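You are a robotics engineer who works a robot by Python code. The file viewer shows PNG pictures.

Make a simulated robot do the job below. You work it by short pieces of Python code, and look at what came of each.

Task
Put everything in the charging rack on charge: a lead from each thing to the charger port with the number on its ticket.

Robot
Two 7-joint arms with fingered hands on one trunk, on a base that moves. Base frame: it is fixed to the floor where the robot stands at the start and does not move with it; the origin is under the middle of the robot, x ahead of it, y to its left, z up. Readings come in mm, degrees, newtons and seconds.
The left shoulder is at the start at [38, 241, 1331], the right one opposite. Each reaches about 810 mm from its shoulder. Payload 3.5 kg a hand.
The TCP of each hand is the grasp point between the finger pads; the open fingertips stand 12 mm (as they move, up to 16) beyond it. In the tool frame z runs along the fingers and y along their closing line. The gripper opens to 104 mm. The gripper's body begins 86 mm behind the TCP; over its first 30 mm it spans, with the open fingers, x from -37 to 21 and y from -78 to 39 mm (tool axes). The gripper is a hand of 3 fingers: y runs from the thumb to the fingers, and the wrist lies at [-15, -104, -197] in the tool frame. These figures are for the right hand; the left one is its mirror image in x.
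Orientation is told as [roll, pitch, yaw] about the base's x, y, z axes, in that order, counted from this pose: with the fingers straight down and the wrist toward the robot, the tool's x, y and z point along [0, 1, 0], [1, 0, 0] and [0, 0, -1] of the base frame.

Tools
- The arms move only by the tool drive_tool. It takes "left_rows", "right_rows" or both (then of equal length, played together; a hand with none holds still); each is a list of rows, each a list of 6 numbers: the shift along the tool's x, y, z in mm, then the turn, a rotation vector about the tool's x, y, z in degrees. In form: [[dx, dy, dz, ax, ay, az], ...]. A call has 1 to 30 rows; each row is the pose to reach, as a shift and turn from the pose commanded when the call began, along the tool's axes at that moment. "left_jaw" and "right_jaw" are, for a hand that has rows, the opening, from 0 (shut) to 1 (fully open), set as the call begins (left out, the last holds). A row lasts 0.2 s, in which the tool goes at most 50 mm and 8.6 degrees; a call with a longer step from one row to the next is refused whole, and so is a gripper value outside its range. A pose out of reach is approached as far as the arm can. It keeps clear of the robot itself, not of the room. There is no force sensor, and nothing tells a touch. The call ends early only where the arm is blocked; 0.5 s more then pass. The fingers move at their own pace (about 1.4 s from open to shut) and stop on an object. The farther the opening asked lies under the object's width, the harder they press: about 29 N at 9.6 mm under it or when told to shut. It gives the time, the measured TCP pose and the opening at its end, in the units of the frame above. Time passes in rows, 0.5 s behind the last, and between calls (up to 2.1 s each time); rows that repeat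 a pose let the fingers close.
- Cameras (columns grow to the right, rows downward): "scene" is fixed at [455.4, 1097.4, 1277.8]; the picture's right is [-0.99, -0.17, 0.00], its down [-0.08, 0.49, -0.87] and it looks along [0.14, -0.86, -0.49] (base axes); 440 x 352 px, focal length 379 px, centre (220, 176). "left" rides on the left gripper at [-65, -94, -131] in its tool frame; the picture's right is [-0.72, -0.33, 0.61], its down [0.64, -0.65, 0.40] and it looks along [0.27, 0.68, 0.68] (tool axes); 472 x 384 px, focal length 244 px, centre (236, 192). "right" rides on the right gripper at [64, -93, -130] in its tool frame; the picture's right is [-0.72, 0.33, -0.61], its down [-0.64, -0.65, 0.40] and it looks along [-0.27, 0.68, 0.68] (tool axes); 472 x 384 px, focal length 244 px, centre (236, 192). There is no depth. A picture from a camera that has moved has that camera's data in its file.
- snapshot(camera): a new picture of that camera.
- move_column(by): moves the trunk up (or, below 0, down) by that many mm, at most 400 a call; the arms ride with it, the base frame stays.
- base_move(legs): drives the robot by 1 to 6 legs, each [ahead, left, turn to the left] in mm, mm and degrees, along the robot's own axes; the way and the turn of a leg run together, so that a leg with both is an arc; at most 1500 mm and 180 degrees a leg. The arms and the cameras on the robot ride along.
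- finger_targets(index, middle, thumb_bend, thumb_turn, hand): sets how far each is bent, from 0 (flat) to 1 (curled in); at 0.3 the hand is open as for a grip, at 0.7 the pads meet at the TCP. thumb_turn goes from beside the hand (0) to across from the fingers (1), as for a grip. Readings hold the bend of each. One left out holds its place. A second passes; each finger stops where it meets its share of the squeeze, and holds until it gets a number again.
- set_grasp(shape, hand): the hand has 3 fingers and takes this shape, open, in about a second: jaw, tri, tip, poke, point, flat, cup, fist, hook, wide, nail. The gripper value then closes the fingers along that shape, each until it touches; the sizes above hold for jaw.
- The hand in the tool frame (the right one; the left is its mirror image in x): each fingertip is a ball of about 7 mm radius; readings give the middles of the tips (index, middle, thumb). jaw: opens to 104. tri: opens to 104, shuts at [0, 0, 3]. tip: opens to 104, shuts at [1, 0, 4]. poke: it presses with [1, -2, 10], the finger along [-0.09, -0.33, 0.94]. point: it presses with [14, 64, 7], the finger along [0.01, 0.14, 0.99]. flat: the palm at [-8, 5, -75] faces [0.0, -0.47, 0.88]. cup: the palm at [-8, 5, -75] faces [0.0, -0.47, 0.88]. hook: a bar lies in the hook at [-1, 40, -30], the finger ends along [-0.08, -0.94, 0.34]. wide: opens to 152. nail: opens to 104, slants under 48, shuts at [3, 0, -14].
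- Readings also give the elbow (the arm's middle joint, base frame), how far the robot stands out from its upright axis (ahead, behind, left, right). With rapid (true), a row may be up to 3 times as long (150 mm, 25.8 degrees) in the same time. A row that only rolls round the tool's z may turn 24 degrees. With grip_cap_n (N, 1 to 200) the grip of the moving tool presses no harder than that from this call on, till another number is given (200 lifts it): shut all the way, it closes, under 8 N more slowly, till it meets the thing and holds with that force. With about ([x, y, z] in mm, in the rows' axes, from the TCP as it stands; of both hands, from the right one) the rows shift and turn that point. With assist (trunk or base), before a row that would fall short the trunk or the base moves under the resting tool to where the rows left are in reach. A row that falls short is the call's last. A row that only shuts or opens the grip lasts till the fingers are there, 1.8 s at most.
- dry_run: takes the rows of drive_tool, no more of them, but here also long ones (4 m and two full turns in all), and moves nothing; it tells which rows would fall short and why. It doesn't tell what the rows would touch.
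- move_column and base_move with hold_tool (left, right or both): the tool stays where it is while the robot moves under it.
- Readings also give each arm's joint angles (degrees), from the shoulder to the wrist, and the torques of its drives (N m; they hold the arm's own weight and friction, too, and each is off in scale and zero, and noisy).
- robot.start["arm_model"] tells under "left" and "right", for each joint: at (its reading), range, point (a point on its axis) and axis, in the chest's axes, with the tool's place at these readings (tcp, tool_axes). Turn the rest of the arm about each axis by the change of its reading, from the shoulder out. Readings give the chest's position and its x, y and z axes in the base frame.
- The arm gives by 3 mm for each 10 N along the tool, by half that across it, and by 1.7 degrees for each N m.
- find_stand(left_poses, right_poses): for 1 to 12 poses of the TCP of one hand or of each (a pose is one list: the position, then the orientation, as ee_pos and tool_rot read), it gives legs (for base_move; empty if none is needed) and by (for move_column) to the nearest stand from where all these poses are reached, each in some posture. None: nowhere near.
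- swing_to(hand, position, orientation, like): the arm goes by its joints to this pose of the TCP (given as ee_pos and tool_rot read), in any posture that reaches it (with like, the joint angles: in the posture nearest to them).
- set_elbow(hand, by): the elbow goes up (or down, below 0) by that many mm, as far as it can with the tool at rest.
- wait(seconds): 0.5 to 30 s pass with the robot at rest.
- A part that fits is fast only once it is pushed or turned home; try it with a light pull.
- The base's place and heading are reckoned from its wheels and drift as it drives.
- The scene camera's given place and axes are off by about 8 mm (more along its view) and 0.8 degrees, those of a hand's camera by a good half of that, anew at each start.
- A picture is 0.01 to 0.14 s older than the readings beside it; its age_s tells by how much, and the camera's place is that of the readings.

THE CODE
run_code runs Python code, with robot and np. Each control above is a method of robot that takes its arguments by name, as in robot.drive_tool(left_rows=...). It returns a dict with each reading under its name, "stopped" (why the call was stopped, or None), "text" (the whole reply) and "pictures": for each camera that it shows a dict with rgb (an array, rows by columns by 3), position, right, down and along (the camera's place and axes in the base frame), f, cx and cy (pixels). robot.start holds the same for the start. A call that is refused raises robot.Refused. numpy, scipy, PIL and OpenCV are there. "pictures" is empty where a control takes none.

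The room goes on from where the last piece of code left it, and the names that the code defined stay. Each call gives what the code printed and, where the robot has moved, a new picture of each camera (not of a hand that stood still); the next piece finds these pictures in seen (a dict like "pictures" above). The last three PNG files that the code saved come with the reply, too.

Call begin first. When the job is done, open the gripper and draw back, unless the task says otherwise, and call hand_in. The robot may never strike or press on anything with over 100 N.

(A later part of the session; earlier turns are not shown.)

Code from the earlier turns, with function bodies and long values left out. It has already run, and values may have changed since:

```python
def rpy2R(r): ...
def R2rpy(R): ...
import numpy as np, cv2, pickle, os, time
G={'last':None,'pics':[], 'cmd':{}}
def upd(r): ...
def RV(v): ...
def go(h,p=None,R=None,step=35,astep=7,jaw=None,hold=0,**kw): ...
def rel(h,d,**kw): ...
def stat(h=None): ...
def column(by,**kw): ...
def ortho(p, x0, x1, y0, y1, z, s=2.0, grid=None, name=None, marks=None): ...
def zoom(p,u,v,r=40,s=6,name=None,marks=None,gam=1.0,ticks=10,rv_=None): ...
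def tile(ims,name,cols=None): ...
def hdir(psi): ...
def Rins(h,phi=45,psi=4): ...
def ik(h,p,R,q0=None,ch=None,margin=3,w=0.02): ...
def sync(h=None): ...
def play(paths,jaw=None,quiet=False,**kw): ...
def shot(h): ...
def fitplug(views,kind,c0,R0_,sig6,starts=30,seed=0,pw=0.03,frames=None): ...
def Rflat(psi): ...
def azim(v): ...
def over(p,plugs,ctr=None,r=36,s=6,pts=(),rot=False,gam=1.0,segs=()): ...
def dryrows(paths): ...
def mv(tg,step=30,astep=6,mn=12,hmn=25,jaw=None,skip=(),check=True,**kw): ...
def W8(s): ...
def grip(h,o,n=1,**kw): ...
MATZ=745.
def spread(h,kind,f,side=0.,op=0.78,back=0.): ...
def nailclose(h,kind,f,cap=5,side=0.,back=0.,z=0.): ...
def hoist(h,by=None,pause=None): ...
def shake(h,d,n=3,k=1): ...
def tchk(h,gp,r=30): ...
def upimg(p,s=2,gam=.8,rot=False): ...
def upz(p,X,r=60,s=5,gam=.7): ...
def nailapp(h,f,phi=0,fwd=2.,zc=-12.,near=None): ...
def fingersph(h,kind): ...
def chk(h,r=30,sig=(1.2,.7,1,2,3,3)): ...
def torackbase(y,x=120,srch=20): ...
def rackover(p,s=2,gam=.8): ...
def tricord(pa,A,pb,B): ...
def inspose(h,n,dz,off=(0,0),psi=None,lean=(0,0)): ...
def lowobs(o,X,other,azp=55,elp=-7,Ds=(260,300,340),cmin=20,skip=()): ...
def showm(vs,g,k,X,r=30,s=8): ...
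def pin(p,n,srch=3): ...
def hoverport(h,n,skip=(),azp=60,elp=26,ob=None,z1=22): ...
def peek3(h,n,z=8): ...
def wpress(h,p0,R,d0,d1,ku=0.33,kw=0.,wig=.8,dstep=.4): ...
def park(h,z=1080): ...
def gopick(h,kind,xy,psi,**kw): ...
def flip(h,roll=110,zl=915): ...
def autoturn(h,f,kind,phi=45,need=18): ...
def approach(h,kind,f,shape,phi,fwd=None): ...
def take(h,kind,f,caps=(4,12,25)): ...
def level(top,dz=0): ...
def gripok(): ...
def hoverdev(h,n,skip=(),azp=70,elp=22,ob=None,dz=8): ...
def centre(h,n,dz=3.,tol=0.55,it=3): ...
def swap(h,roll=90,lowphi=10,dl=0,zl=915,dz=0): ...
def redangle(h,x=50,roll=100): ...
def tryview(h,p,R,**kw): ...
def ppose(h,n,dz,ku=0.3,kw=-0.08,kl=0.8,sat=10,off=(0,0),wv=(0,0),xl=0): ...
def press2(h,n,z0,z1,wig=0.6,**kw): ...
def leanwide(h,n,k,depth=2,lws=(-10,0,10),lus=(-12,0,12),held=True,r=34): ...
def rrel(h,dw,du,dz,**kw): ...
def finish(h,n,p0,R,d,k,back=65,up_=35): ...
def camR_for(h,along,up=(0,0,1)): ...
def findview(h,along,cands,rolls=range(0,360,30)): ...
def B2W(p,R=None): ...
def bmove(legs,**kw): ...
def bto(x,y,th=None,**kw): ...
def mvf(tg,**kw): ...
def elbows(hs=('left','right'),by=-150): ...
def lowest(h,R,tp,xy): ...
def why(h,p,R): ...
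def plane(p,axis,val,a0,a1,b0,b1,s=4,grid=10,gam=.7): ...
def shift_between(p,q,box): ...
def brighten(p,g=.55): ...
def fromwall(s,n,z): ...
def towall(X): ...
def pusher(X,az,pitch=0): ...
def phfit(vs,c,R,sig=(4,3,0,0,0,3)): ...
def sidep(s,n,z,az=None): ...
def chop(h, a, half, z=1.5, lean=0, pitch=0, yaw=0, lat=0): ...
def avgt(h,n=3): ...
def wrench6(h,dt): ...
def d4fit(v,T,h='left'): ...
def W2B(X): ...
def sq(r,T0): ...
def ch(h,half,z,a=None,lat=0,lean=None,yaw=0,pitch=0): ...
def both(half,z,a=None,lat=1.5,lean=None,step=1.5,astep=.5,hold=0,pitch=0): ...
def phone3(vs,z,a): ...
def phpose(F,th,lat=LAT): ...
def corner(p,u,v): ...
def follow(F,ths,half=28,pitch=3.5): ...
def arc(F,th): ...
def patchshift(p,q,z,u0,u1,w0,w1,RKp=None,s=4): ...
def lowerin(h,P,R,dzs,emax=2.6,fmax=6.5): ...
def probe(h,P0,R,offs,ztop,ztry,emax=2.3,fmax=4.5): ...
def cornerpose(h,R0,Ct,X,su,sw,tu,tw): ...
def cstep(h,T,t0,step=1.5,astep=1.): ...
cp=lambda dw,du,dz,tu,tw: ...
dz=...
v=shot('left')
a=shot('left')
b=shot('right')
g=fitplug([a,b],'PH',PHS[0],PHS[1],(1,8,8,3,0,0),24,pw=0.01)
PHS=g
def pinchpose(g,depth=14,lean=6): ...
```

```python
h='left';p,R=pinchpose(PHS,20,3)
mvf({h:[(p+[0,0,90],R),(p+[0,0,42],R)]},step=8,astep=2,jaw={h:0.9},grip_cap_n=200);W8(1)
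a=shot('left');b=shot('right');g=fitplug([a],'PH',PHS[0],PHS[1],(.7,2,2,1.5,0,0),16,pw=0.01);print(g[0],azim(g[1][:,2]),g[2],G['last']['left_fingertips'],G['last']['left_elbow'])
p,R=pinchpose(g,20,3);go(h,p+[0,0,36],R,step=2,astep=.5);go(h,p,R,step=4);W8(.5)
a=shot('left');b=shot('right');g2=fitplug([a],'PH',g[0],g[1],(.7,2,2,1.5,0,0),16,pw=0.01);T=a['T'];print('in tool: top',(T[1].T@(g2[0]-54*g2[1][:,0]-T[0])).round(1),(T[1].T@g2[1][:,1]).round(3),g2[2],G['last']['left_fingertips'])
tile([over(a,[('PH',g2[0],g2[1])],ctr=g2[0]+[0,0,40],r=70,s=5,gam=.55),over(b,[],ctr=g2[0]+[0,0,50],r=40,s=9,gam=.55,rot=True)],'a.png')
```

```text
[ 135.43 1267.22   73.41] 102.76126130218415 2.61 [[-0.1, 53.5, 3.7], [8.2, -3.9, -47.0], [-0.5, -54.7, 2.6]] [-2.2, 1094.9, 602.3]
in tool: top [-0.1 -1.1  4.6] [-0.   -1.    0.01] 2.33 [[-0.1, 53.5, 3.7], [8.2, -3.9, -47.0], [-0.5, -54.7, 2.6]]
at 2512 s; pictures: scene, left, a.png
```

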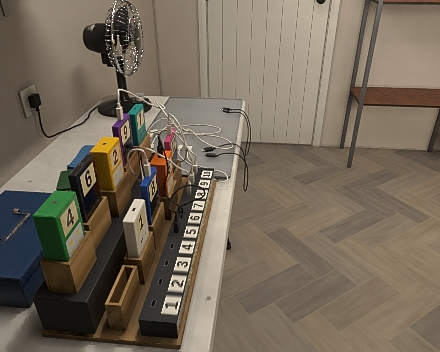

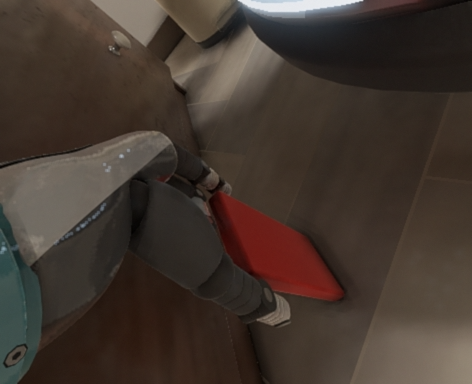

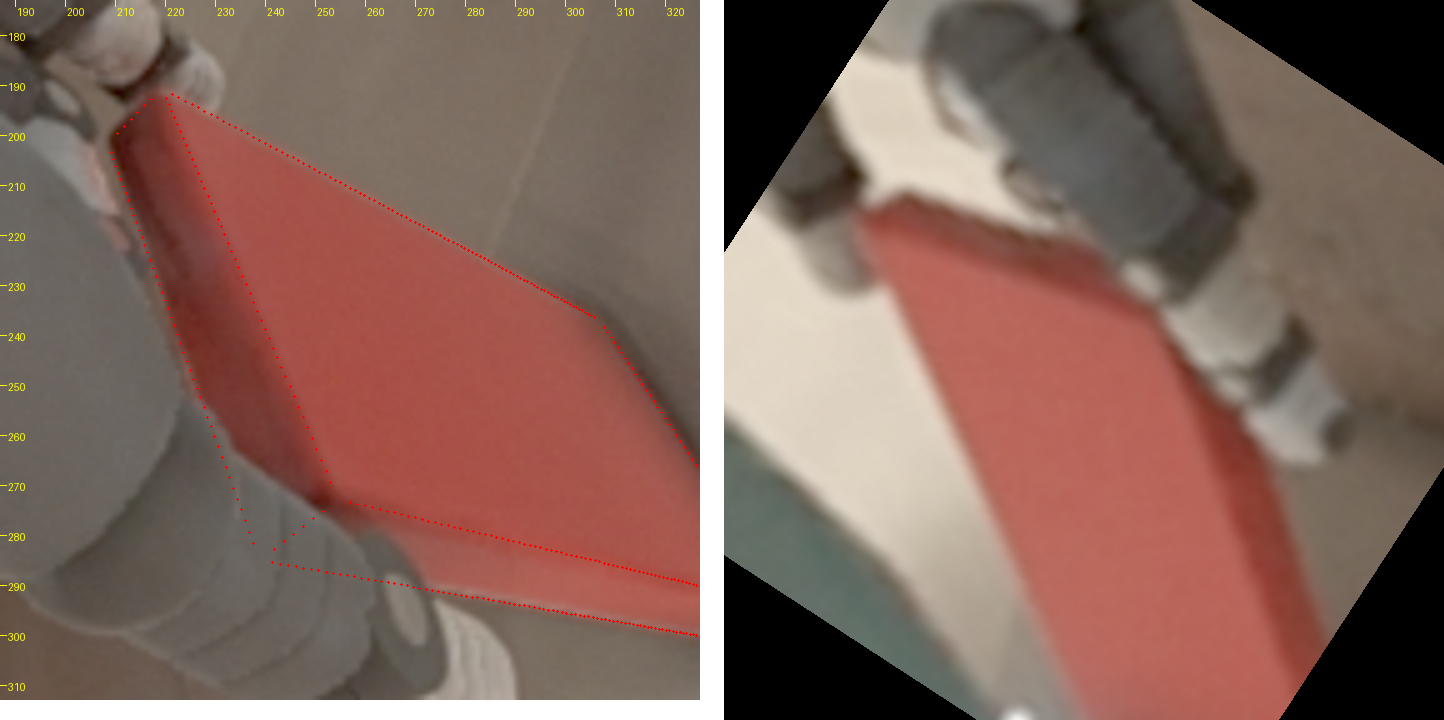

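```python
G['contact'][h]=True
grip(h,0.78)
for cap in (4,10,20):
    r=grip(h,0.0,grip_cap_n=cap);W8(.5);print(cap,G['last']['left_opening'],G['last']['left_fingertips'])
a0=shot(h);rel(h,[0,0,15],step=3);G['contact'][h]=False;a1=shot(h);W8(30);a2=shot(h);b=shot('right')
print(G['last']['left_fingertips'],shift_between(a0,a1,(205,185,270,280)),shift_between(a1,a2,(205,185,270,280)))
tile([zoom(a0,275,250,80,4,gam=.55),zoom(a2,275,250,80,4,gam=.55),over(b,[],ctr=g2[0]+[0,0,30],r=64,s=5,gam=.55,rot=True)],'a.png')
```

```text
4 75.4 [[0.2, 42.3, 4.8], [8.9, -2.2, -57.0], [0.3, -43.3, 2.9]]
10 72.9 [[0.1, 40.4, 3.4], [9.6, -2.7, -58.1], [0.3, -43.3, 2.9]]
20 70.4 [[0.9, 41.7, 3.8], [9.2, -2.1, -58.8], [0.2, -42.3, 2.7]]
[[-0.8, 41.4, 5.0], [9.2, -2.1, -58.8], [-1.4, -42.4, 3.4]] (0.969, array([-0.15, -0.02])) (0.985, array([ 1.07, -0.53]))
at 2548 s; pictures: scene, left, a.png
```

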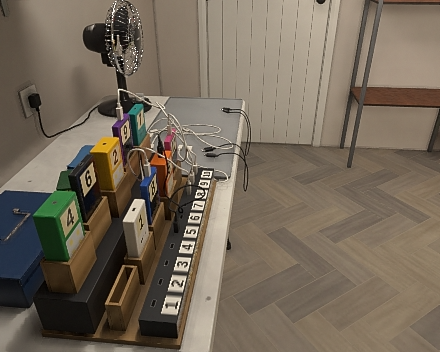

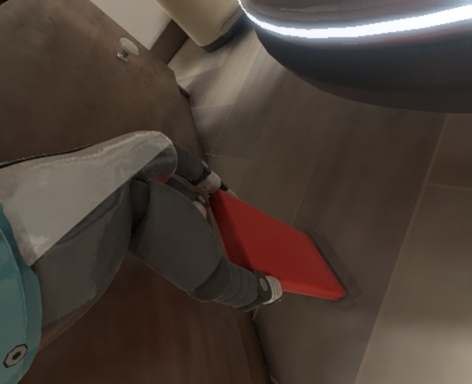

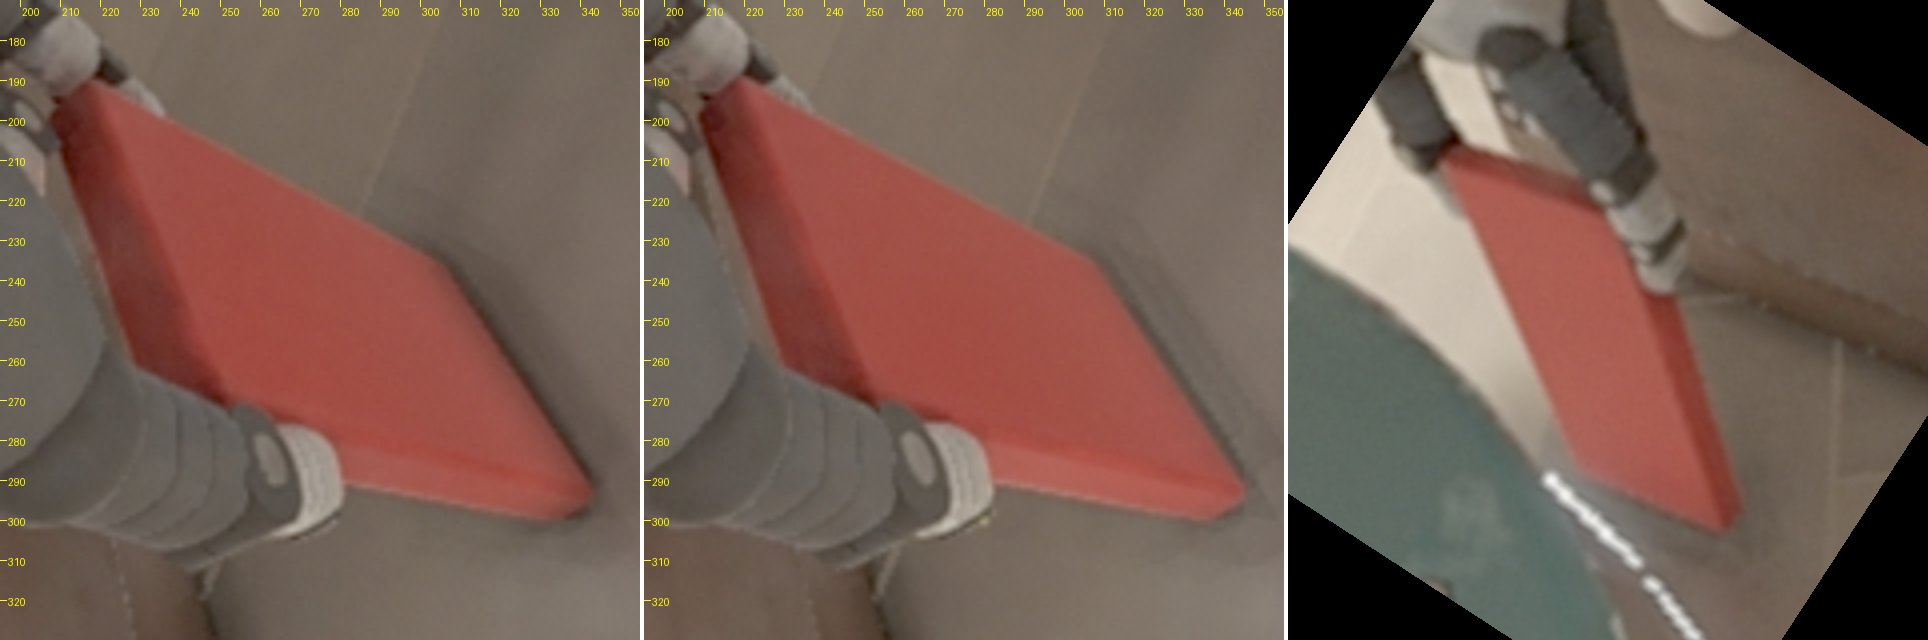

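```python
prev=a2
for i in range(2):
    W8(30);a3=shot(h);print(G['last']['left_fingertips'],G['last']['left_opening'],'phone',shift_between(prev,a3,(205,185,260,262)),'thumb',shift_between(prev,a3,(250,272,285,305)));prev=a3
tile([zoom(a0,255,250,64,5,gam=.55),zoom(a3,255,250,64,5,gam=.55)],'a.png')
```

```text
[[0.5, 41.4, 4.4], [9.2, -2.1, -58.8], [0.9, -41.7, 2.7]] 68.7 phone (0.981, array([-0.62,  0.79])) thumb (0.982, array([-1.34,  1.  ]))
[[0.5, 41.4, 4.4], [9.2, -2.1, -58.8], [0.9, -41.7, 2.7]] 68.0 phone (0.995, array([ 0.1 , -0.26])) thumb (0.994, array([ 0.13, -0.36]))
at 2608 s; pictures: scene, a.png
```

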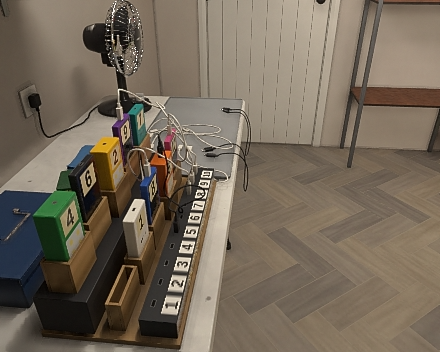

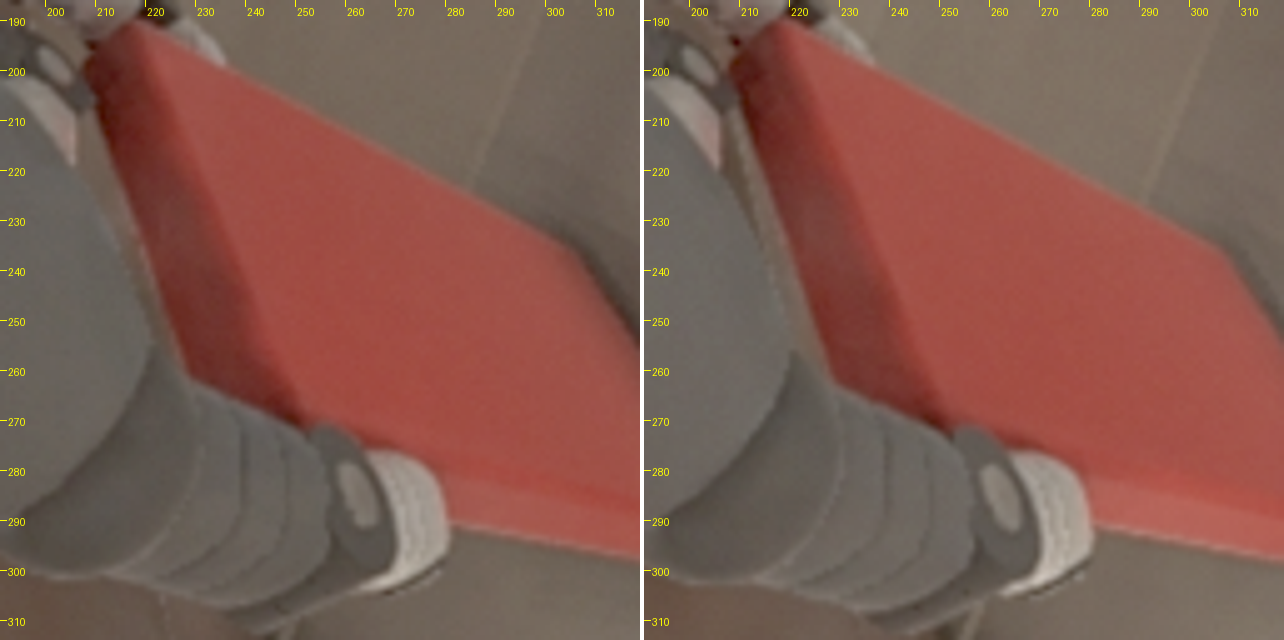

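```python
open('/workdir/notes.txt','a').write('phone pinched (left tip, 20N, hinge 20mm from bottom end) t=2608\n')
mvf({'left':[(G['cmd']['left'][0]+[0,-10,50],None),B2W([295,160,270],rpy2R([0,0,-70]))]},step=8,astep=2);elbows()
for by in (125,125,120):
    column(by);l=G['last'];print(l['chest position'],l['stands out'],l['left_elbow'],l['right_elbow'],l['left_ee_pos'],l['left_fingertips'][0::2])
    if l['left_elbow'][0]<-130 or l['right_elbow'][1]<925: elbows()
bto(200,840)
mvf({'left':[B2W([330,165,790],rpy2R([0,0,-55])),B2W([375,160,950],rpy2R([0,0,-45]))],'right':[B2W([320,-160,790],rpy2R([0,0,45])),B2W([360,-170,920],rpy2R([0,0,35]))]},step=14,astep=4);elbows()
a=shot('left');print(shift_between(a3,a,(215,200,255,262)),G['last']['left_fingertips']);stat()
```

```text
out [351.0, 240.0, 338.0, 425.0] [2.7, 1003.4, 631.7] [639.1, 1032.5, 633.2]
[289.0, 1061.0, 1030.7] [334.0, 240.0, 449.0, 456.0] [-88.1, 1030.7, 759.3] [667.1, 1055.6, 756.5] [126.9, 1247.5, 393.9] [[0.4, 40.0, 4.2], [0.6, -41.4, 3.3]]
[288.8, 1011.1, 1156.9] [334.0, 240.0, 468.0, 459.0] [-102.1, 1045.0, 889.3] [669.5, 1067.9, 887.2] [126.3, 1247.2, 519.6] [[0.4, 40.0, 4.2], [0.6, -41.4, 3.3]]
[287.3, 979.0, 1275.1] [334.0, 240.0, 462.0, 451.0] [-97.4, 1041.7, 1009.4] [668.0, 1080.5, 1019.5] [125.8, 1248.6, 639.1] [[0.4, 40.0, 4.2], [0.6, -41.4, 3.3]]
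out [423.0, 240.0, 305.0, 317.0] [-56.9, 932.9, 978.1] [467.6, 878.4, 970.1]
Traceback (most recent call last):
  File "code360", line 8, in <module>
    a=shot('left');print(shift_between(a3,a,(215,200,255,262)),G['last']['left_fingertips']);stat()
                         ~~~~~~~~~~~~~^^^^^^^^^^^^^^^^^^^^^^^^
  File "code292", line 7, in shift_between
    cc,w=cv2.findTransformECC(A[y0:y1,x0:x1],B,w,cv2.MOTION_TRANSLATION,(3,100,1e-5),None,3);return round(cc,3),(w[:,2]-[x0,y0]).round(2)
         ~~~~~~~~~~~~~~~~~~~~^^^^^^^^^^^^^^^^^^^^^^^^^^^^^^^^^^^^^^^^^^^^^^^^^^^^^^^^^^^^^^^
cv2.error: OpenCV(4.12.0) /io/opencv/modules/video/src/ecc.cpp:589: error: (-7:Iterations do not converge) The algorithm stopped before its convergence. The correlation is going to be minimized. Images may be uncorrelated or non-overlapped in function 'findTransformECC'
at 2630 s; pictures: scene, right, left
```

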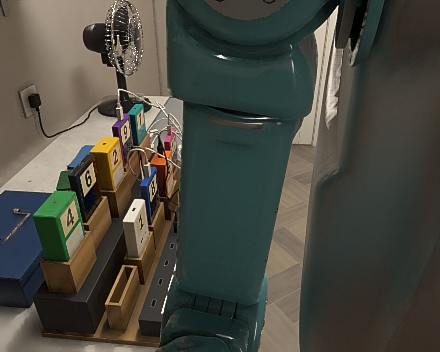

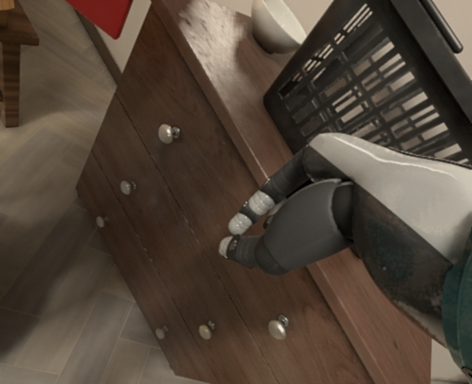

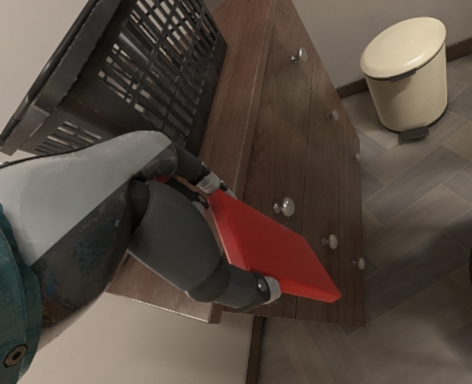

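```python
bto(95,770,0);bto(90,-120)
mvf({'left':B2W([450,110,1000],rpy2R([0,0,-70])),'right':B2W([420,-260,1020],rpy2R([0,0,45]))},step=14,astep=4)
bto(300,-190);column(-45)
RP=rpy2R([0,0,-83])
mv({'left':(np.array([860,-135,930.]),RP),'right':(np.array([680,-400,900.]),Rins('right',35,0))},step=12,astep=4)
a=shot('left');b=shot('right');stat();print(G['last']['left_fingertips'])
ortho(a,600,1000,-350,50,745,2,50,'a.png');upimg(b,2,rot=True).save('b.png')
```

```text
left [ 859.6 -133.9  930.5] [ -0.1   0.3 -83. ] open 67.6 err [-0.1   0.28  0.13] [0.07 0.03 0.  ] q [ 62.   8. -38.  62.  66. -84. -53.]
right [ 681.  -400.   899.8] [-54.9  -0.2  90. ] open 6.9 err [ 0.26  0.   -0.05] [0.05 0.03 0.  ] q [-22.  60. -12. 136.  32. -21. -58.]
base [299.2, -192.5, 1.7] chest [338.7, -190.3, 1231.7] [0.9937, 0.0298, -0.1083] out [621.0, 240.0, 338.0, 575.0] t 2650.7
[[0.4, 40.0, 4.2], [9.2, -2.1, -58.8], [0.3, -41.8, 3.0]]
at 2651 s; pictures: scene, right, left, a.png, b.png
```

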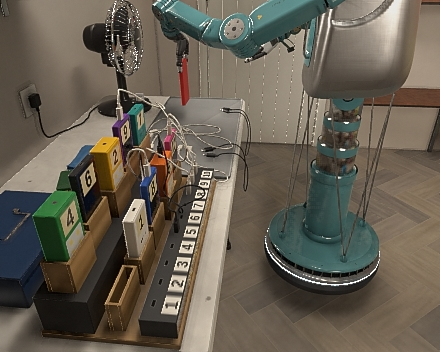

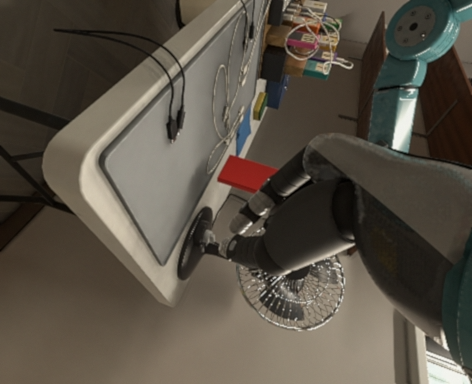

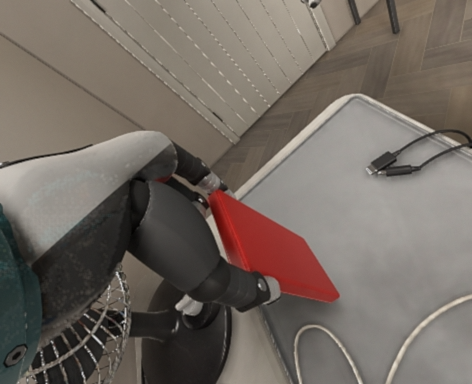

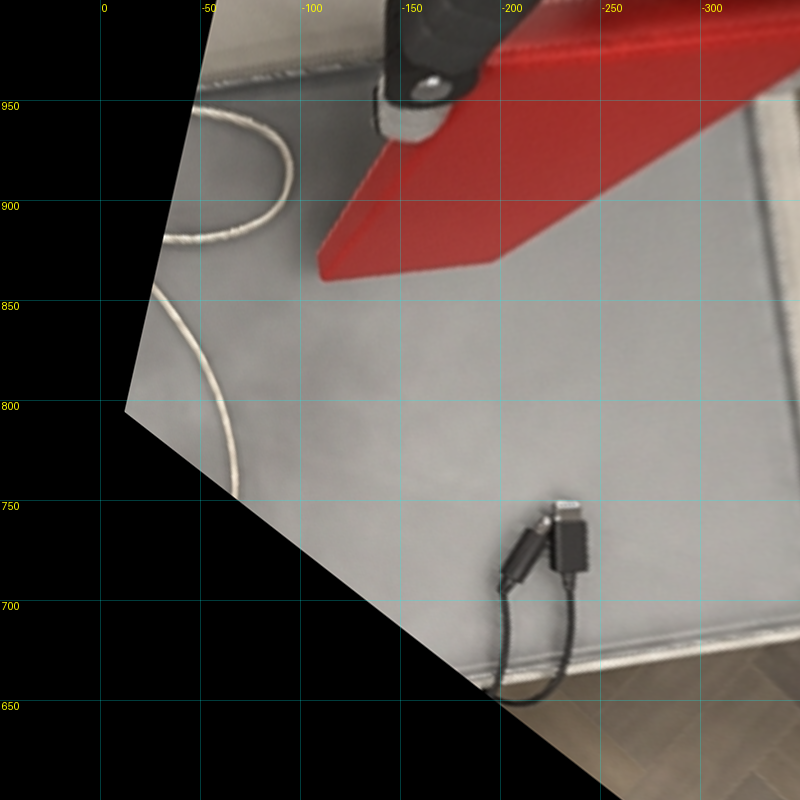

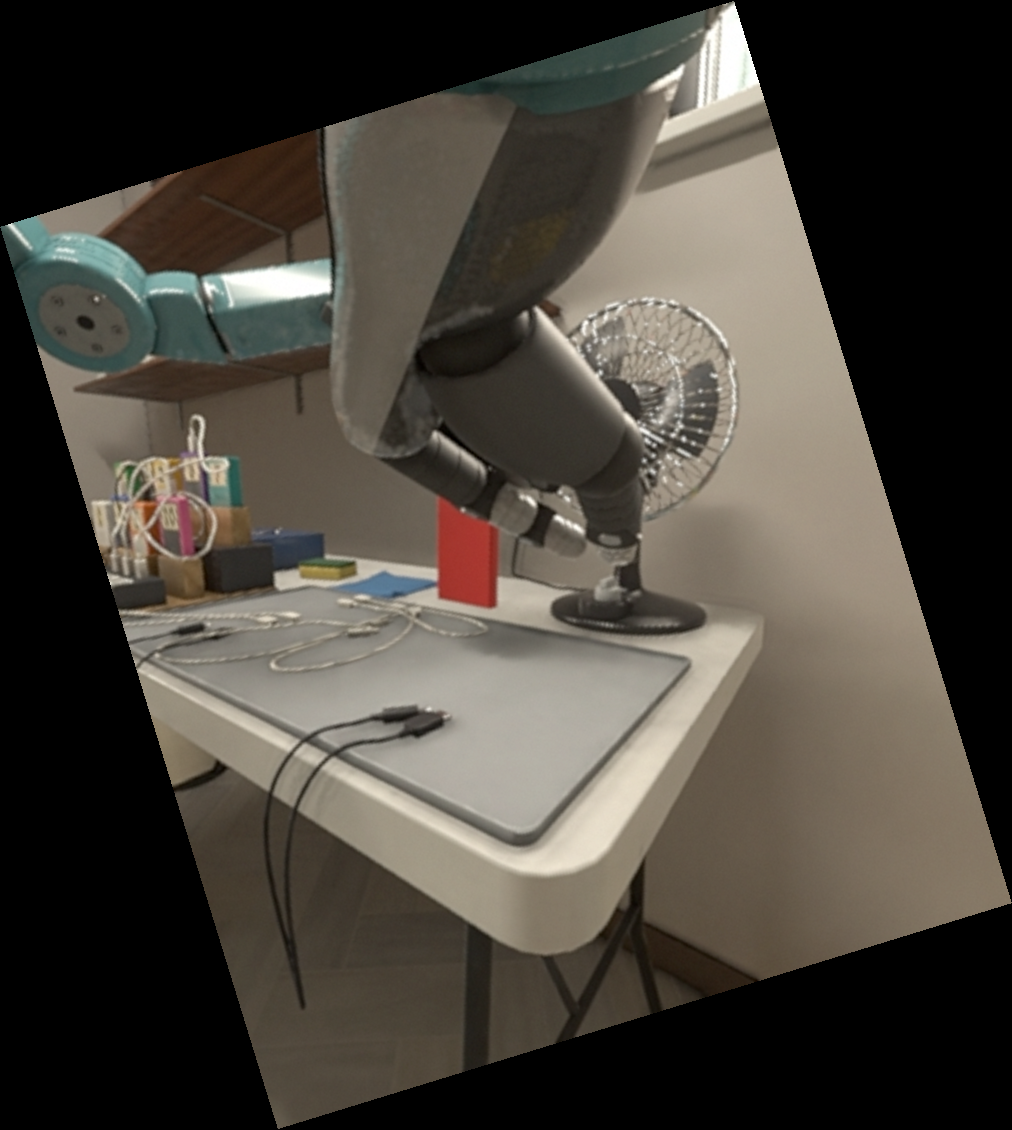

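```python
h='left';T=a['T'];R0=np.array([[0,0,1.],[0,-1,0],[1,0,0]]).T
g=fitplug([a],'PH',T[0]+T[1]@np.array([0,-1,58.]),T[1]@R0,(1.5,1,1.5,1.5,3,1),16,pw=0.01);print('foot in tool',(T[1].T@(g[0]+74*g[1][:,0]-T[0])).round(1),(T[1].T@g[1][:,0]).round(3),g[2])
FT=np.array([878.,-130,MATZ]);dv=hdir(7);HG=np.array([0,-1,4.])
def hinge(F,th,L=128.,dz=0):
    # phone leans toward -dv; th = angle from the mat; F = lower near edge
    t=np.radians(th);return F+dv*(-L*np.cos(t)+6.5*np.sin(t))+[0,0,L*np.sin(t)+6.5*np.cos(t)+dz]-RP@HG
G['contact'][h]=False;mv({'right':(np.array([700,-400,850.]),Rins('right',25,0))},step=12)
F0=FT-6.5*dv
go(h,hinge(F0,90,dz=12),RP,step=6);t0=avgt(h,2);G['contact'][h]=True
for dz in (4,1.5,0,-1.5,-3):
    e,F=cstep(h,(hinge(F0,90,dz=dz),RP),t0)
    if F>2.5: break
print('touch at',dz);DZ=dz+.7
play({h:[(hinge(F0,t,dz=DZ),RP) for t in np.arange(88,59,-2)]});e,F=cstep(h,(hinge(F0,60,dz=DZ),RP),t0)
a=shot('left');b=shot('right');tile([upz(b,FT+[-30,0,70],70,6),zoom(a,260,260,90,4)],'a.png')
```

```text
foot in tool [ -2.6   0.2 132.2] [-0.03 -0.    1.  ] 2.78
e [-8.9 -1.6  5.6] F [ 1.5  1.1 -1.2] [[0.4, 40.0, 4.2], [9.2, -2.1, -58.8], [0.2, -42.2, 3.9]]
e [-9.4 -1.9  6.2] F [ 1.7  1.1 -1.9] [[0.4, 40.0, 4.2], [9.2, -2.1, -58.8], [0.2, -42.2, 3.9]]
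e [-9.4 -3.6  6.5] F [ 0.8  1.8 -2.3] [[0.4, 40.0, 4.2], [9.2, -2.1, -58.8], [0.2, -42.2, 3.9]]
OFF left [-10.02   3.29   6.9 ] time: 2664.5
left_ee_pos: [868.1, -127.7, 882.4]
left_tool_rot: [-12.0, 15.5, -70.9]
left_opening: 67.7
left_shape: tip
left_bend: [0.44, 1.0, 0.44, 1.0]
left_fingertips: [[0.4, 40.0, 4.2], [9.2, -2.1, -58.8], [0.2, -42.2, 3.9]]
left_joint angles: [76.4, -5.6, -51.9, 19.4, 70.2, -78.0, -50.3]
left_j
Traceback (most recent call last):
  File "code362", line 11, in <module>
    e,F=cstep(h,(hinge(F0,90,dz=dz),RP),t0)
        ~~~~~^^^^^^^^^^^^^^^^^^^^^^^^^^^^^^
Exception: off
at 2664 s; pictures: scene, right, left
```

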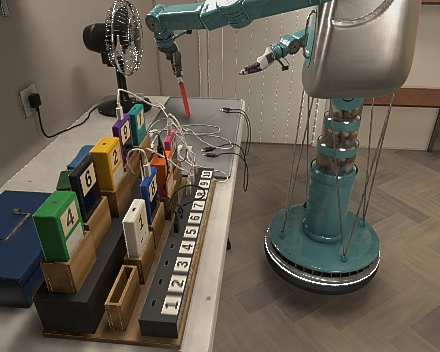

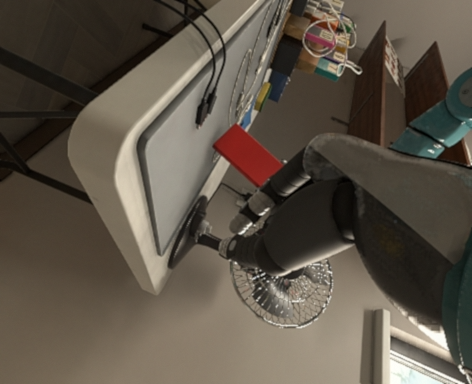

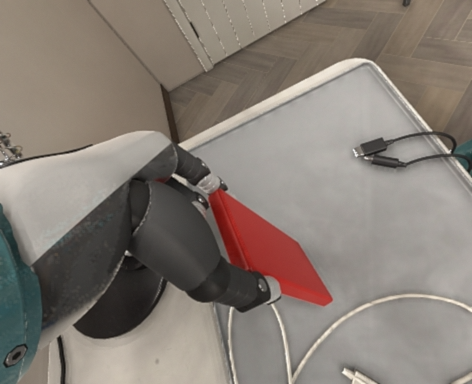

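```python
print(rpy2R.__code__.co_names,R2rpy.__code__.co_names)
R0=np.array([[0,1.,0],[1,0,0],[0,0,-1]]).T
print(rpy2R([0,0,-83]).round(3),RP.round(3))
sync();G['contact']['left']=False;stat()
import builtins
used=set()
for nm,f in list(globals().items()):
    if hasattr(f,'__code__') and f.__globals__ is globals():
        st=[f.__code__]
        while st:
            c_=st.pop();st+=[k for k in c_.co_consts if hasattr(k,'co_names')]
            import dis
            used|={i.argval for i in dis.get_instructions(c_) if i.opname=='LOAD_GLOBAL'}
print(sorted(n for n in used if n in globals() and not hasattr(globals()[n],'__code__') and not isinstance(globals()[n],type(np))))
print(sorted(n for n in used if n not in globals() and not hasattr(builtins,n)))
```

```text
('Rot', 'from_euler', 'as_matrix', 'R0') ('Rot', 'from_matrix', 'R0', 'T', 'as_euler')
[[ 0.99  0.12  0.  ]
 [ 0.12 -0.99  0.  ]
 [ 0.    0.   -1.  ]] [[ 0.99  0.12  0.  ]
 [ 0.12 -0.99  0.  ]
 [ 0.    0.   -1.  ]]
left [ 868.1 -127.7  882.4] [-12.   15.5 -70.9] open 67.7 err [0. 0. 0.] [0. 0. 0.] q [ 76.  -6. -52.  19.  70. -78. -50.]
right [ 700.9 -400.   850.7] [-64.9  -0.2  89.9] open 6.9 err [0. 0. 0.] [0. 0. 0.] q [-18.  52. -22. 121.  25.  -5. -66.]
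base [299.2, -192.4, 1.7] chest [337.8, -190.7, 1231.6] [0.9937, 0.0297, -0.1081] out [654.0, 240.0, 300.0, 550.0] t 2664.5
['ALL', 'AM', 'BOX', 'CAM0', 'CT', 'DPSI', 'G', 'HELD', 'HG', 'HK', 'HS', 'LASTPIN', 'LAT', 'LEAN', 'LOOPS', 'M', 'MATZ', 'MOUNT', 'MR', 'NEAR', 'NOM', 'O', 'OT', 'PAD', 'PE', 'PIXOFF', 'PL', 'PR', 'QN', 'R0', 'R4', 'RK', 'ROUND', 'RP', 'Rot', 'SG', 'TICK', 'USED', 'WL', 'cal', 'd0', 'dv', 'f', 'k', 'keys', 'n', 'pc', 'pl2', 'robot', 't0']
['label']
at 2664 s; pictures: none, as the robot has not moved
```

```python
for nm,f_ in list(globals().items()):
    if hasattr(f_,'__code__') and f_.__globals__ is globals():
        st=[f_.__code__];uu=set()
        while st:
            c_=st.pop();st+=[k_ for k_ in c_.co_consts if hasattr(k_,'co_names')];uu|={i.argval for i in dis.get_instructions(c_) if i.opname=='LOAD_GLOBAL'}
        x=uu&{'M','O','ALL','cal','d0','f','k','keys','n'}
        if x: print(nm,x)
h='left';go(h,[860,-130,905],G['cmd'][h][1],step=6);go(h,[865,-130,905],RP,step=6,astep=2.5);W8(1)
a=shot(h);T=a['T'];RPH=np.array([[0,0,1.],[0,-1,0],[1,0,0]]).T
g=fitplug([a],'PH',T[0]+T[1]@np.array([0,-1,58.]),T[1]@RPH,(1.5,1,3,1.5,5,1),16,pw=0.01);print('foot in tool',(T[1].T@(g[0]+74*g[1][:,0]-T[0])).round(1),'hinge',(T[1].T@(g[0]-54*g[1][:,0]-T[0])).round(1),g[2],G['last']['left_fingertips']);stat('left')
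over(a,[('PH',g[0],g[1])],r=80,s=4).save('a.png')
```

```text
add {'O', 'k'}
visit {'cal'}
BA {'M', 'ALL'}
cst {'f', 'keys', 'd0'}
showm {'n'}
wpress {'n'}
foot in tool [  0.8   0.5 131.2] hinge [-0.  -0.8  3.2] 2.79 [[0.4, 40.0, 4.2], [9.2, -2.1, -58.8], [0.2, -42.2, 3.9]]
left [ 866.6 -129.6  906.6] [ -0.2  -0.2 -82.9] open 67.7 err [0.83 0.25 0.78] [-0.06  0.09  0.05] q [ 66.  12. -52.  57.  78. -74. -55.]
at 2669 s; pictures: scene, left, a.png
```

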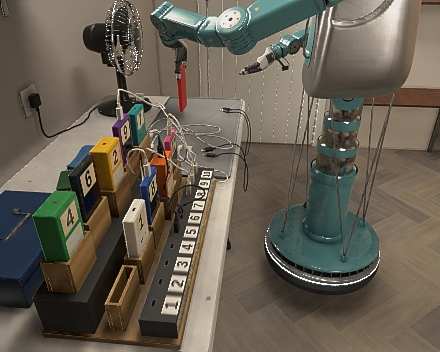

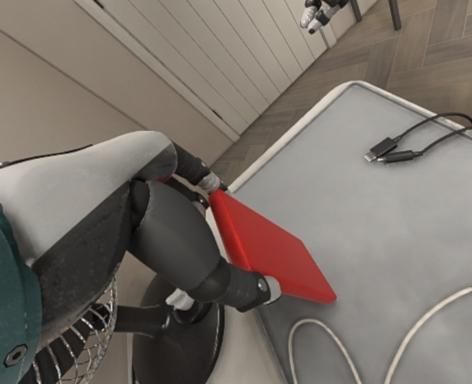

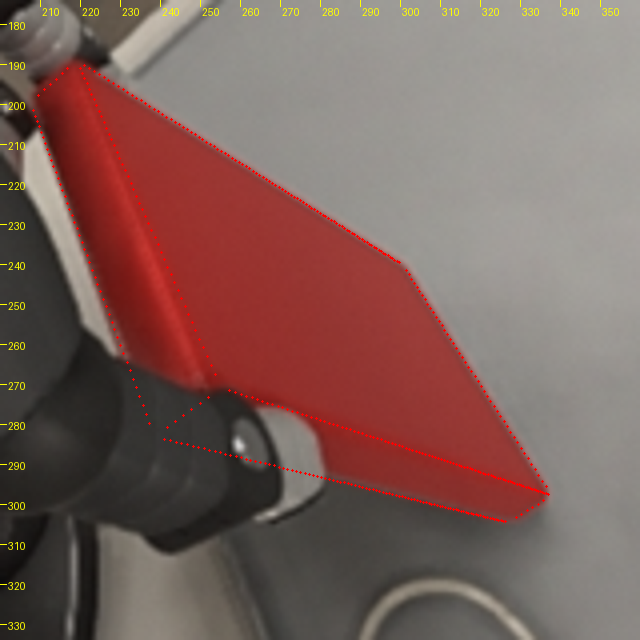

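```python
FT=np.array([874.,-131,MATZ]);F0=FT-6.5*dv
go(h,hinge(F0,90,dz=10),RP,step=5);t0=avgt(h,2);G['contact'][h]=True
for dz in (4,1.5,0,-1.5,-3):
    e,F=cstep(h,(hinge(F0,90,dz=dz),RP),t0)
    if F>2.5: break
print('touch at',dz);DZ=dz+.7
play({h:[(hinge(F0,t,dz=DZ),RP) for t in np.arange(88,54,-2)]});e,F=cstep(h,(hinge(F0,55,dz=DZ),RP),t0)
a=shot('left');b=shot('right');tile([upz(b,FT+[-30,0,70],60,7),zoom(a,250,260,90,4)],'a.png')
```

```text
e [-0.9  0.2 -0.4] F [-0.2 -0.7  1.4] [[-1.3, 39.8, 4.3], [9.2, -2.1, -58.8], [0.3, -42.1, 1.8]]
e [ 0.3  0.6 -0.1] F [-0.6 -1.1  1.7] [[0.1, 39.8, 4.1], [9.2, -2.1, -58.8], [-1.2, -41.9, 3.6]]
e [-0.2 -0.6  1. ] F [ 0.1 -0.3  1.1] [[0.1, 39.8, 4.1], [9.2, -2.1, -58.8], [-1.2, -41.9, 3.6]]
e [-0.3  1.2 -0.9] F [-0.3 -0.7  1.4] [[0.1, 39.8, 4.1], [9.2, -2.1, -58.8], [-0.2, -42.0, 2.6]]
e [-0.1  1.2  0.1] F [-0.3 -1.4  3.8] [[0.1, 39.8, 4.1], [9.2, -2.1, -58.8], [-0.2, -42.0, 2.6]]
touch at -3
e [-1. -0.  0.] F [0.2 0.9 5.9] [[0.1, 39.8, 4.1], [9.2, -2.1, -58.8], [1.2, -42.3, 2.8]]
at 2680 s; pictures: scene, left, a.png
```

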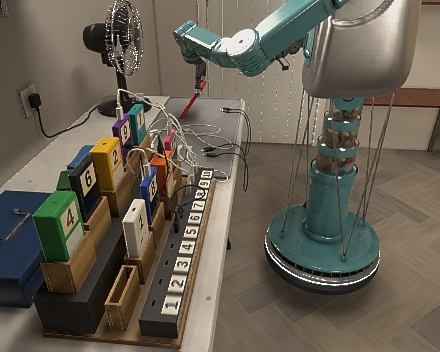

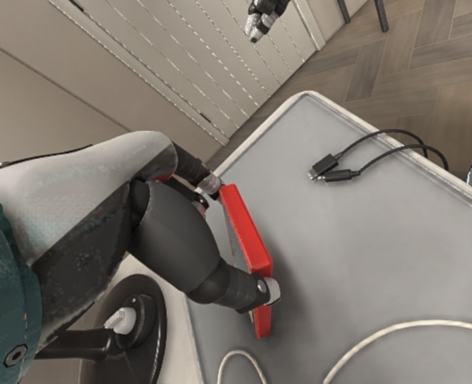

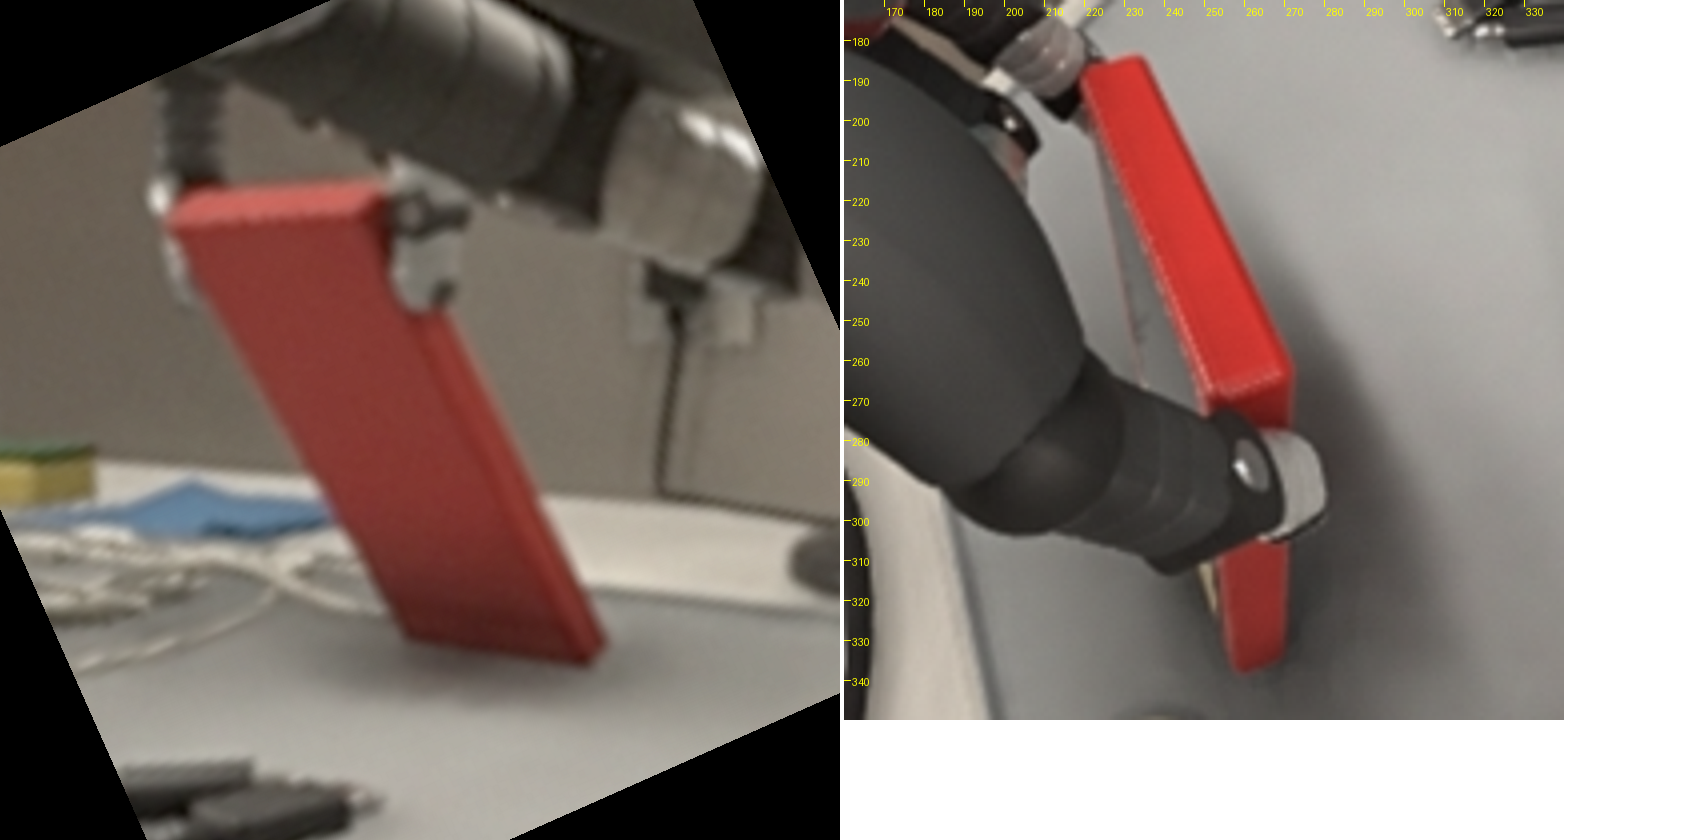

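```python
play({h:[(hinge(F0,t,L=127,dz=-1),RP) for t in np.arange(53,3.9,-2.5)]+[(hinge(F0,3.5,L=127,dz=-1),RP)]});t0=avgt(h,2)
for th in (2,1.2,0.5):
    e,F=cstep(h,(hinge(F0,th,L=127,dz=-1),RP),t0)
    if F>2.5: break
a0=shot(h);grip(h,0.86,grip_cap_n=200);W8(.5);rel(h,[0,0,70],step=8);G['contact'][h]=False
go(h,hinge(F0,0,L=60,dz=110),RP,step=10)
a=shot('left');b=shot('right');c=F0-74*dv+[0,0,6.5]
ph=fitplug([a],'PH',c,Rflat(7),(3,3,0,0,0,3),16,pw=0.01);print(ph[0],azim(ph[1][:,0]),ph[2])
tile([zoom(a0,260,250,80,4),over(a,[('PH',ph[0],ph[1])],r=90,s=4)],'a.png');ortho(a,680,940,-260,0,758,3,20,'b.png')
```

```text
e [0.9 0.5 0.7] F [-1. -2.  2.] [[0.1, 39.8, 4.1], [9.2, -2.1, -58.8], [0.0, -41.8, 3.2]]
e [-0.6  0.6 -0.8] F [-0.8 -2.   1.7] [[0.1, 39.8, 4.1], [9.2, -2.1, -58.8], [0.0, -41.8, 3.2]]
e [ 0.4 -0.4  0.3] F [0.9 0.  0.8] [[0.1, 39.8, 4.1], [9.2, -2.1, -58.8], [0.0, -41.8, 3.2]]
[ 793.46 -142.29  751.5 ] 6.983720989025951 3.25
at 2694 s; pictures: scene, left, a.png, b.png
```

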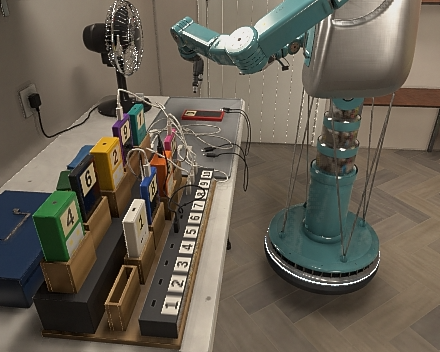

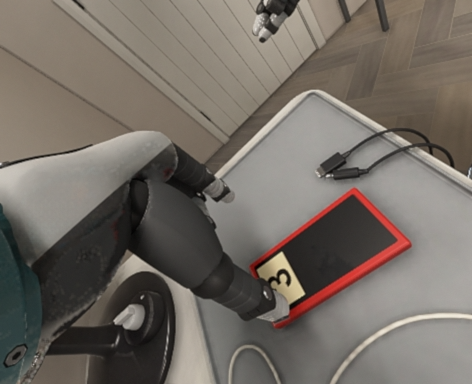

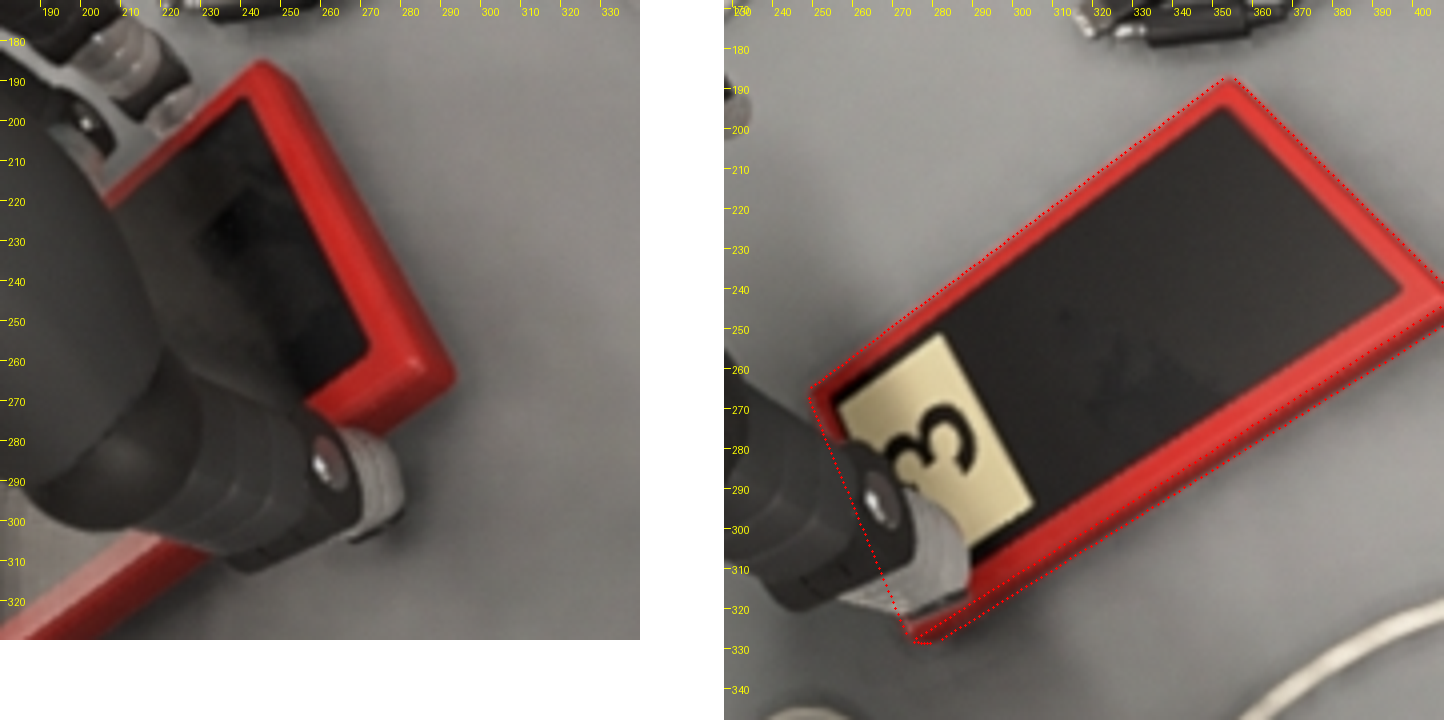

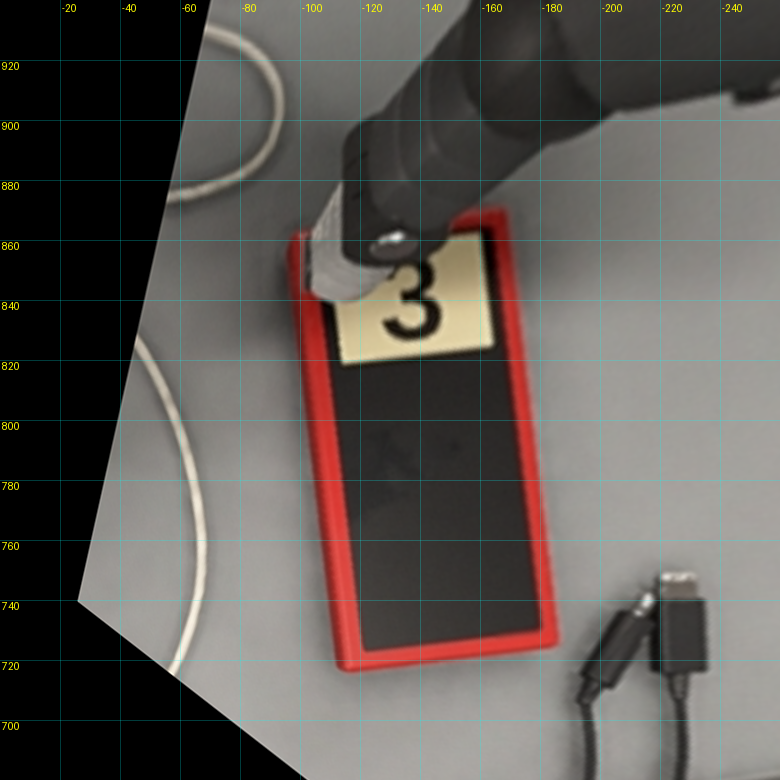

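```python
open('/workdir/notes.txt','a').write('phone laid on mat t=2694. NEVER assign global R0!\n')
az=azim(ph[1][:,0]);dv=hdir(az);RP=rpy2R([0,0,az-90]);X=ph[0]+57*dv;X[2]=MATZ+6.8;HG=np.array([0,-.6,4.])
mv({h:(X-RP@HG+[0,0,40],RP)},step=10,mn=0);a=shot(h);ph=fitplug([a],'PH',ph[0],ph[1],(1.5,1.5,0,0,0,1),10,pw=0.01);X=ph[0]+57*dv;X[2]=MATZ+6.8
go(h,X-RP@HG+[0,0,5],RP,step=6);t0=avgt(h,2);G['contact'][h]=True
for dz in (1.5,0,-1.2,-2.4):
    e,F=cstep(h,(X-RP@HG+[0,0,dz],RP),t0)
    if F>2.5: break
print('touch',dz);go(h,X-RP@HG+[0,0,dz+1],RP,step=1);DZ=dz+1+.3
grip(h,0.77)
for cap in (4,10,20):
    r=grip(h,0.0,grip_cap_n=cap);W8(.5);print(cap,G['last']['left_opening'],G['last']['left_fingertips'])
a0=shot(h);FN=ph[0]-74*dv;FN[2]=MATZ
def hinge2(th,L=131.,dz=0):
    t=np.radians(th);return FN+dv*(L*np.cos(t)-6.5*np.sin(t))+[0,0,L*np.sin(t)+6.5*np.cos(t)+dz]-RP@HG
play({h:[(hinge2(t,dz=DZ*(1-t/60) if t<60 else 0),RP) for t in np.arange(2,45,2.5)]});a=shot(h);b=shot('right');print(G['last']['left_fingertips'])
tile([zoom(a0,260,250,80,4),zoom(a,260,250,80,4),upz(b,ph[0]+[0,0,50],64,5)],'a.png')
```

```text
e [-1.2  0.9  0.3] F [-0.1 -0.2  0.9] [[-0.1, 47.3, 5.8], [8.5, -3.9, -47.0], [0.1, -53.3, 3.2]]
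e [-1.3  1.1  1.2] F [-0.2 -0.8 -0.4] [[-0.1, 47.3, 5.8], [8.5, -3.9, -47.0], [0.1, -53.3, 3.2]]
e [-0.2  0.9  1. ] F [ 0.1 -0.5  0.6] [[0.2, 46.5, 4.8], [8.5, -3.9, -47.0], [0.1, -53.3, 3.2]]
e [-0.6  0.7  1.6] F [ 0.  -0.8  0.2] [[-0.5, 53.3, 4.0], [8.5, -3.9, -47.0], [0.1, -53.3, 3.2]]
touch -2.4
4 75.8 [[-0.6, 42.0, 4.2], [9.1, -2.5, -55.9], [-0.1, -43.0, 4.1]]
10 72.1 [[-0.2, 41.0, 3.8], [8.9, -3.8, -58.1], [-0.2, -43.1, 4.3]]
20 68.7 [[-0.2, 41.0, 3.8], [8.9, -3.8, -58.1], [-0.3, -41.5, 2.8]]
[[-0.2, 41.0, 3.8], [8.9, -3.8, -58.1], [-0.3, -41.5, 2.8]]
at 2711 s; pictures: scene, left, a.png
```

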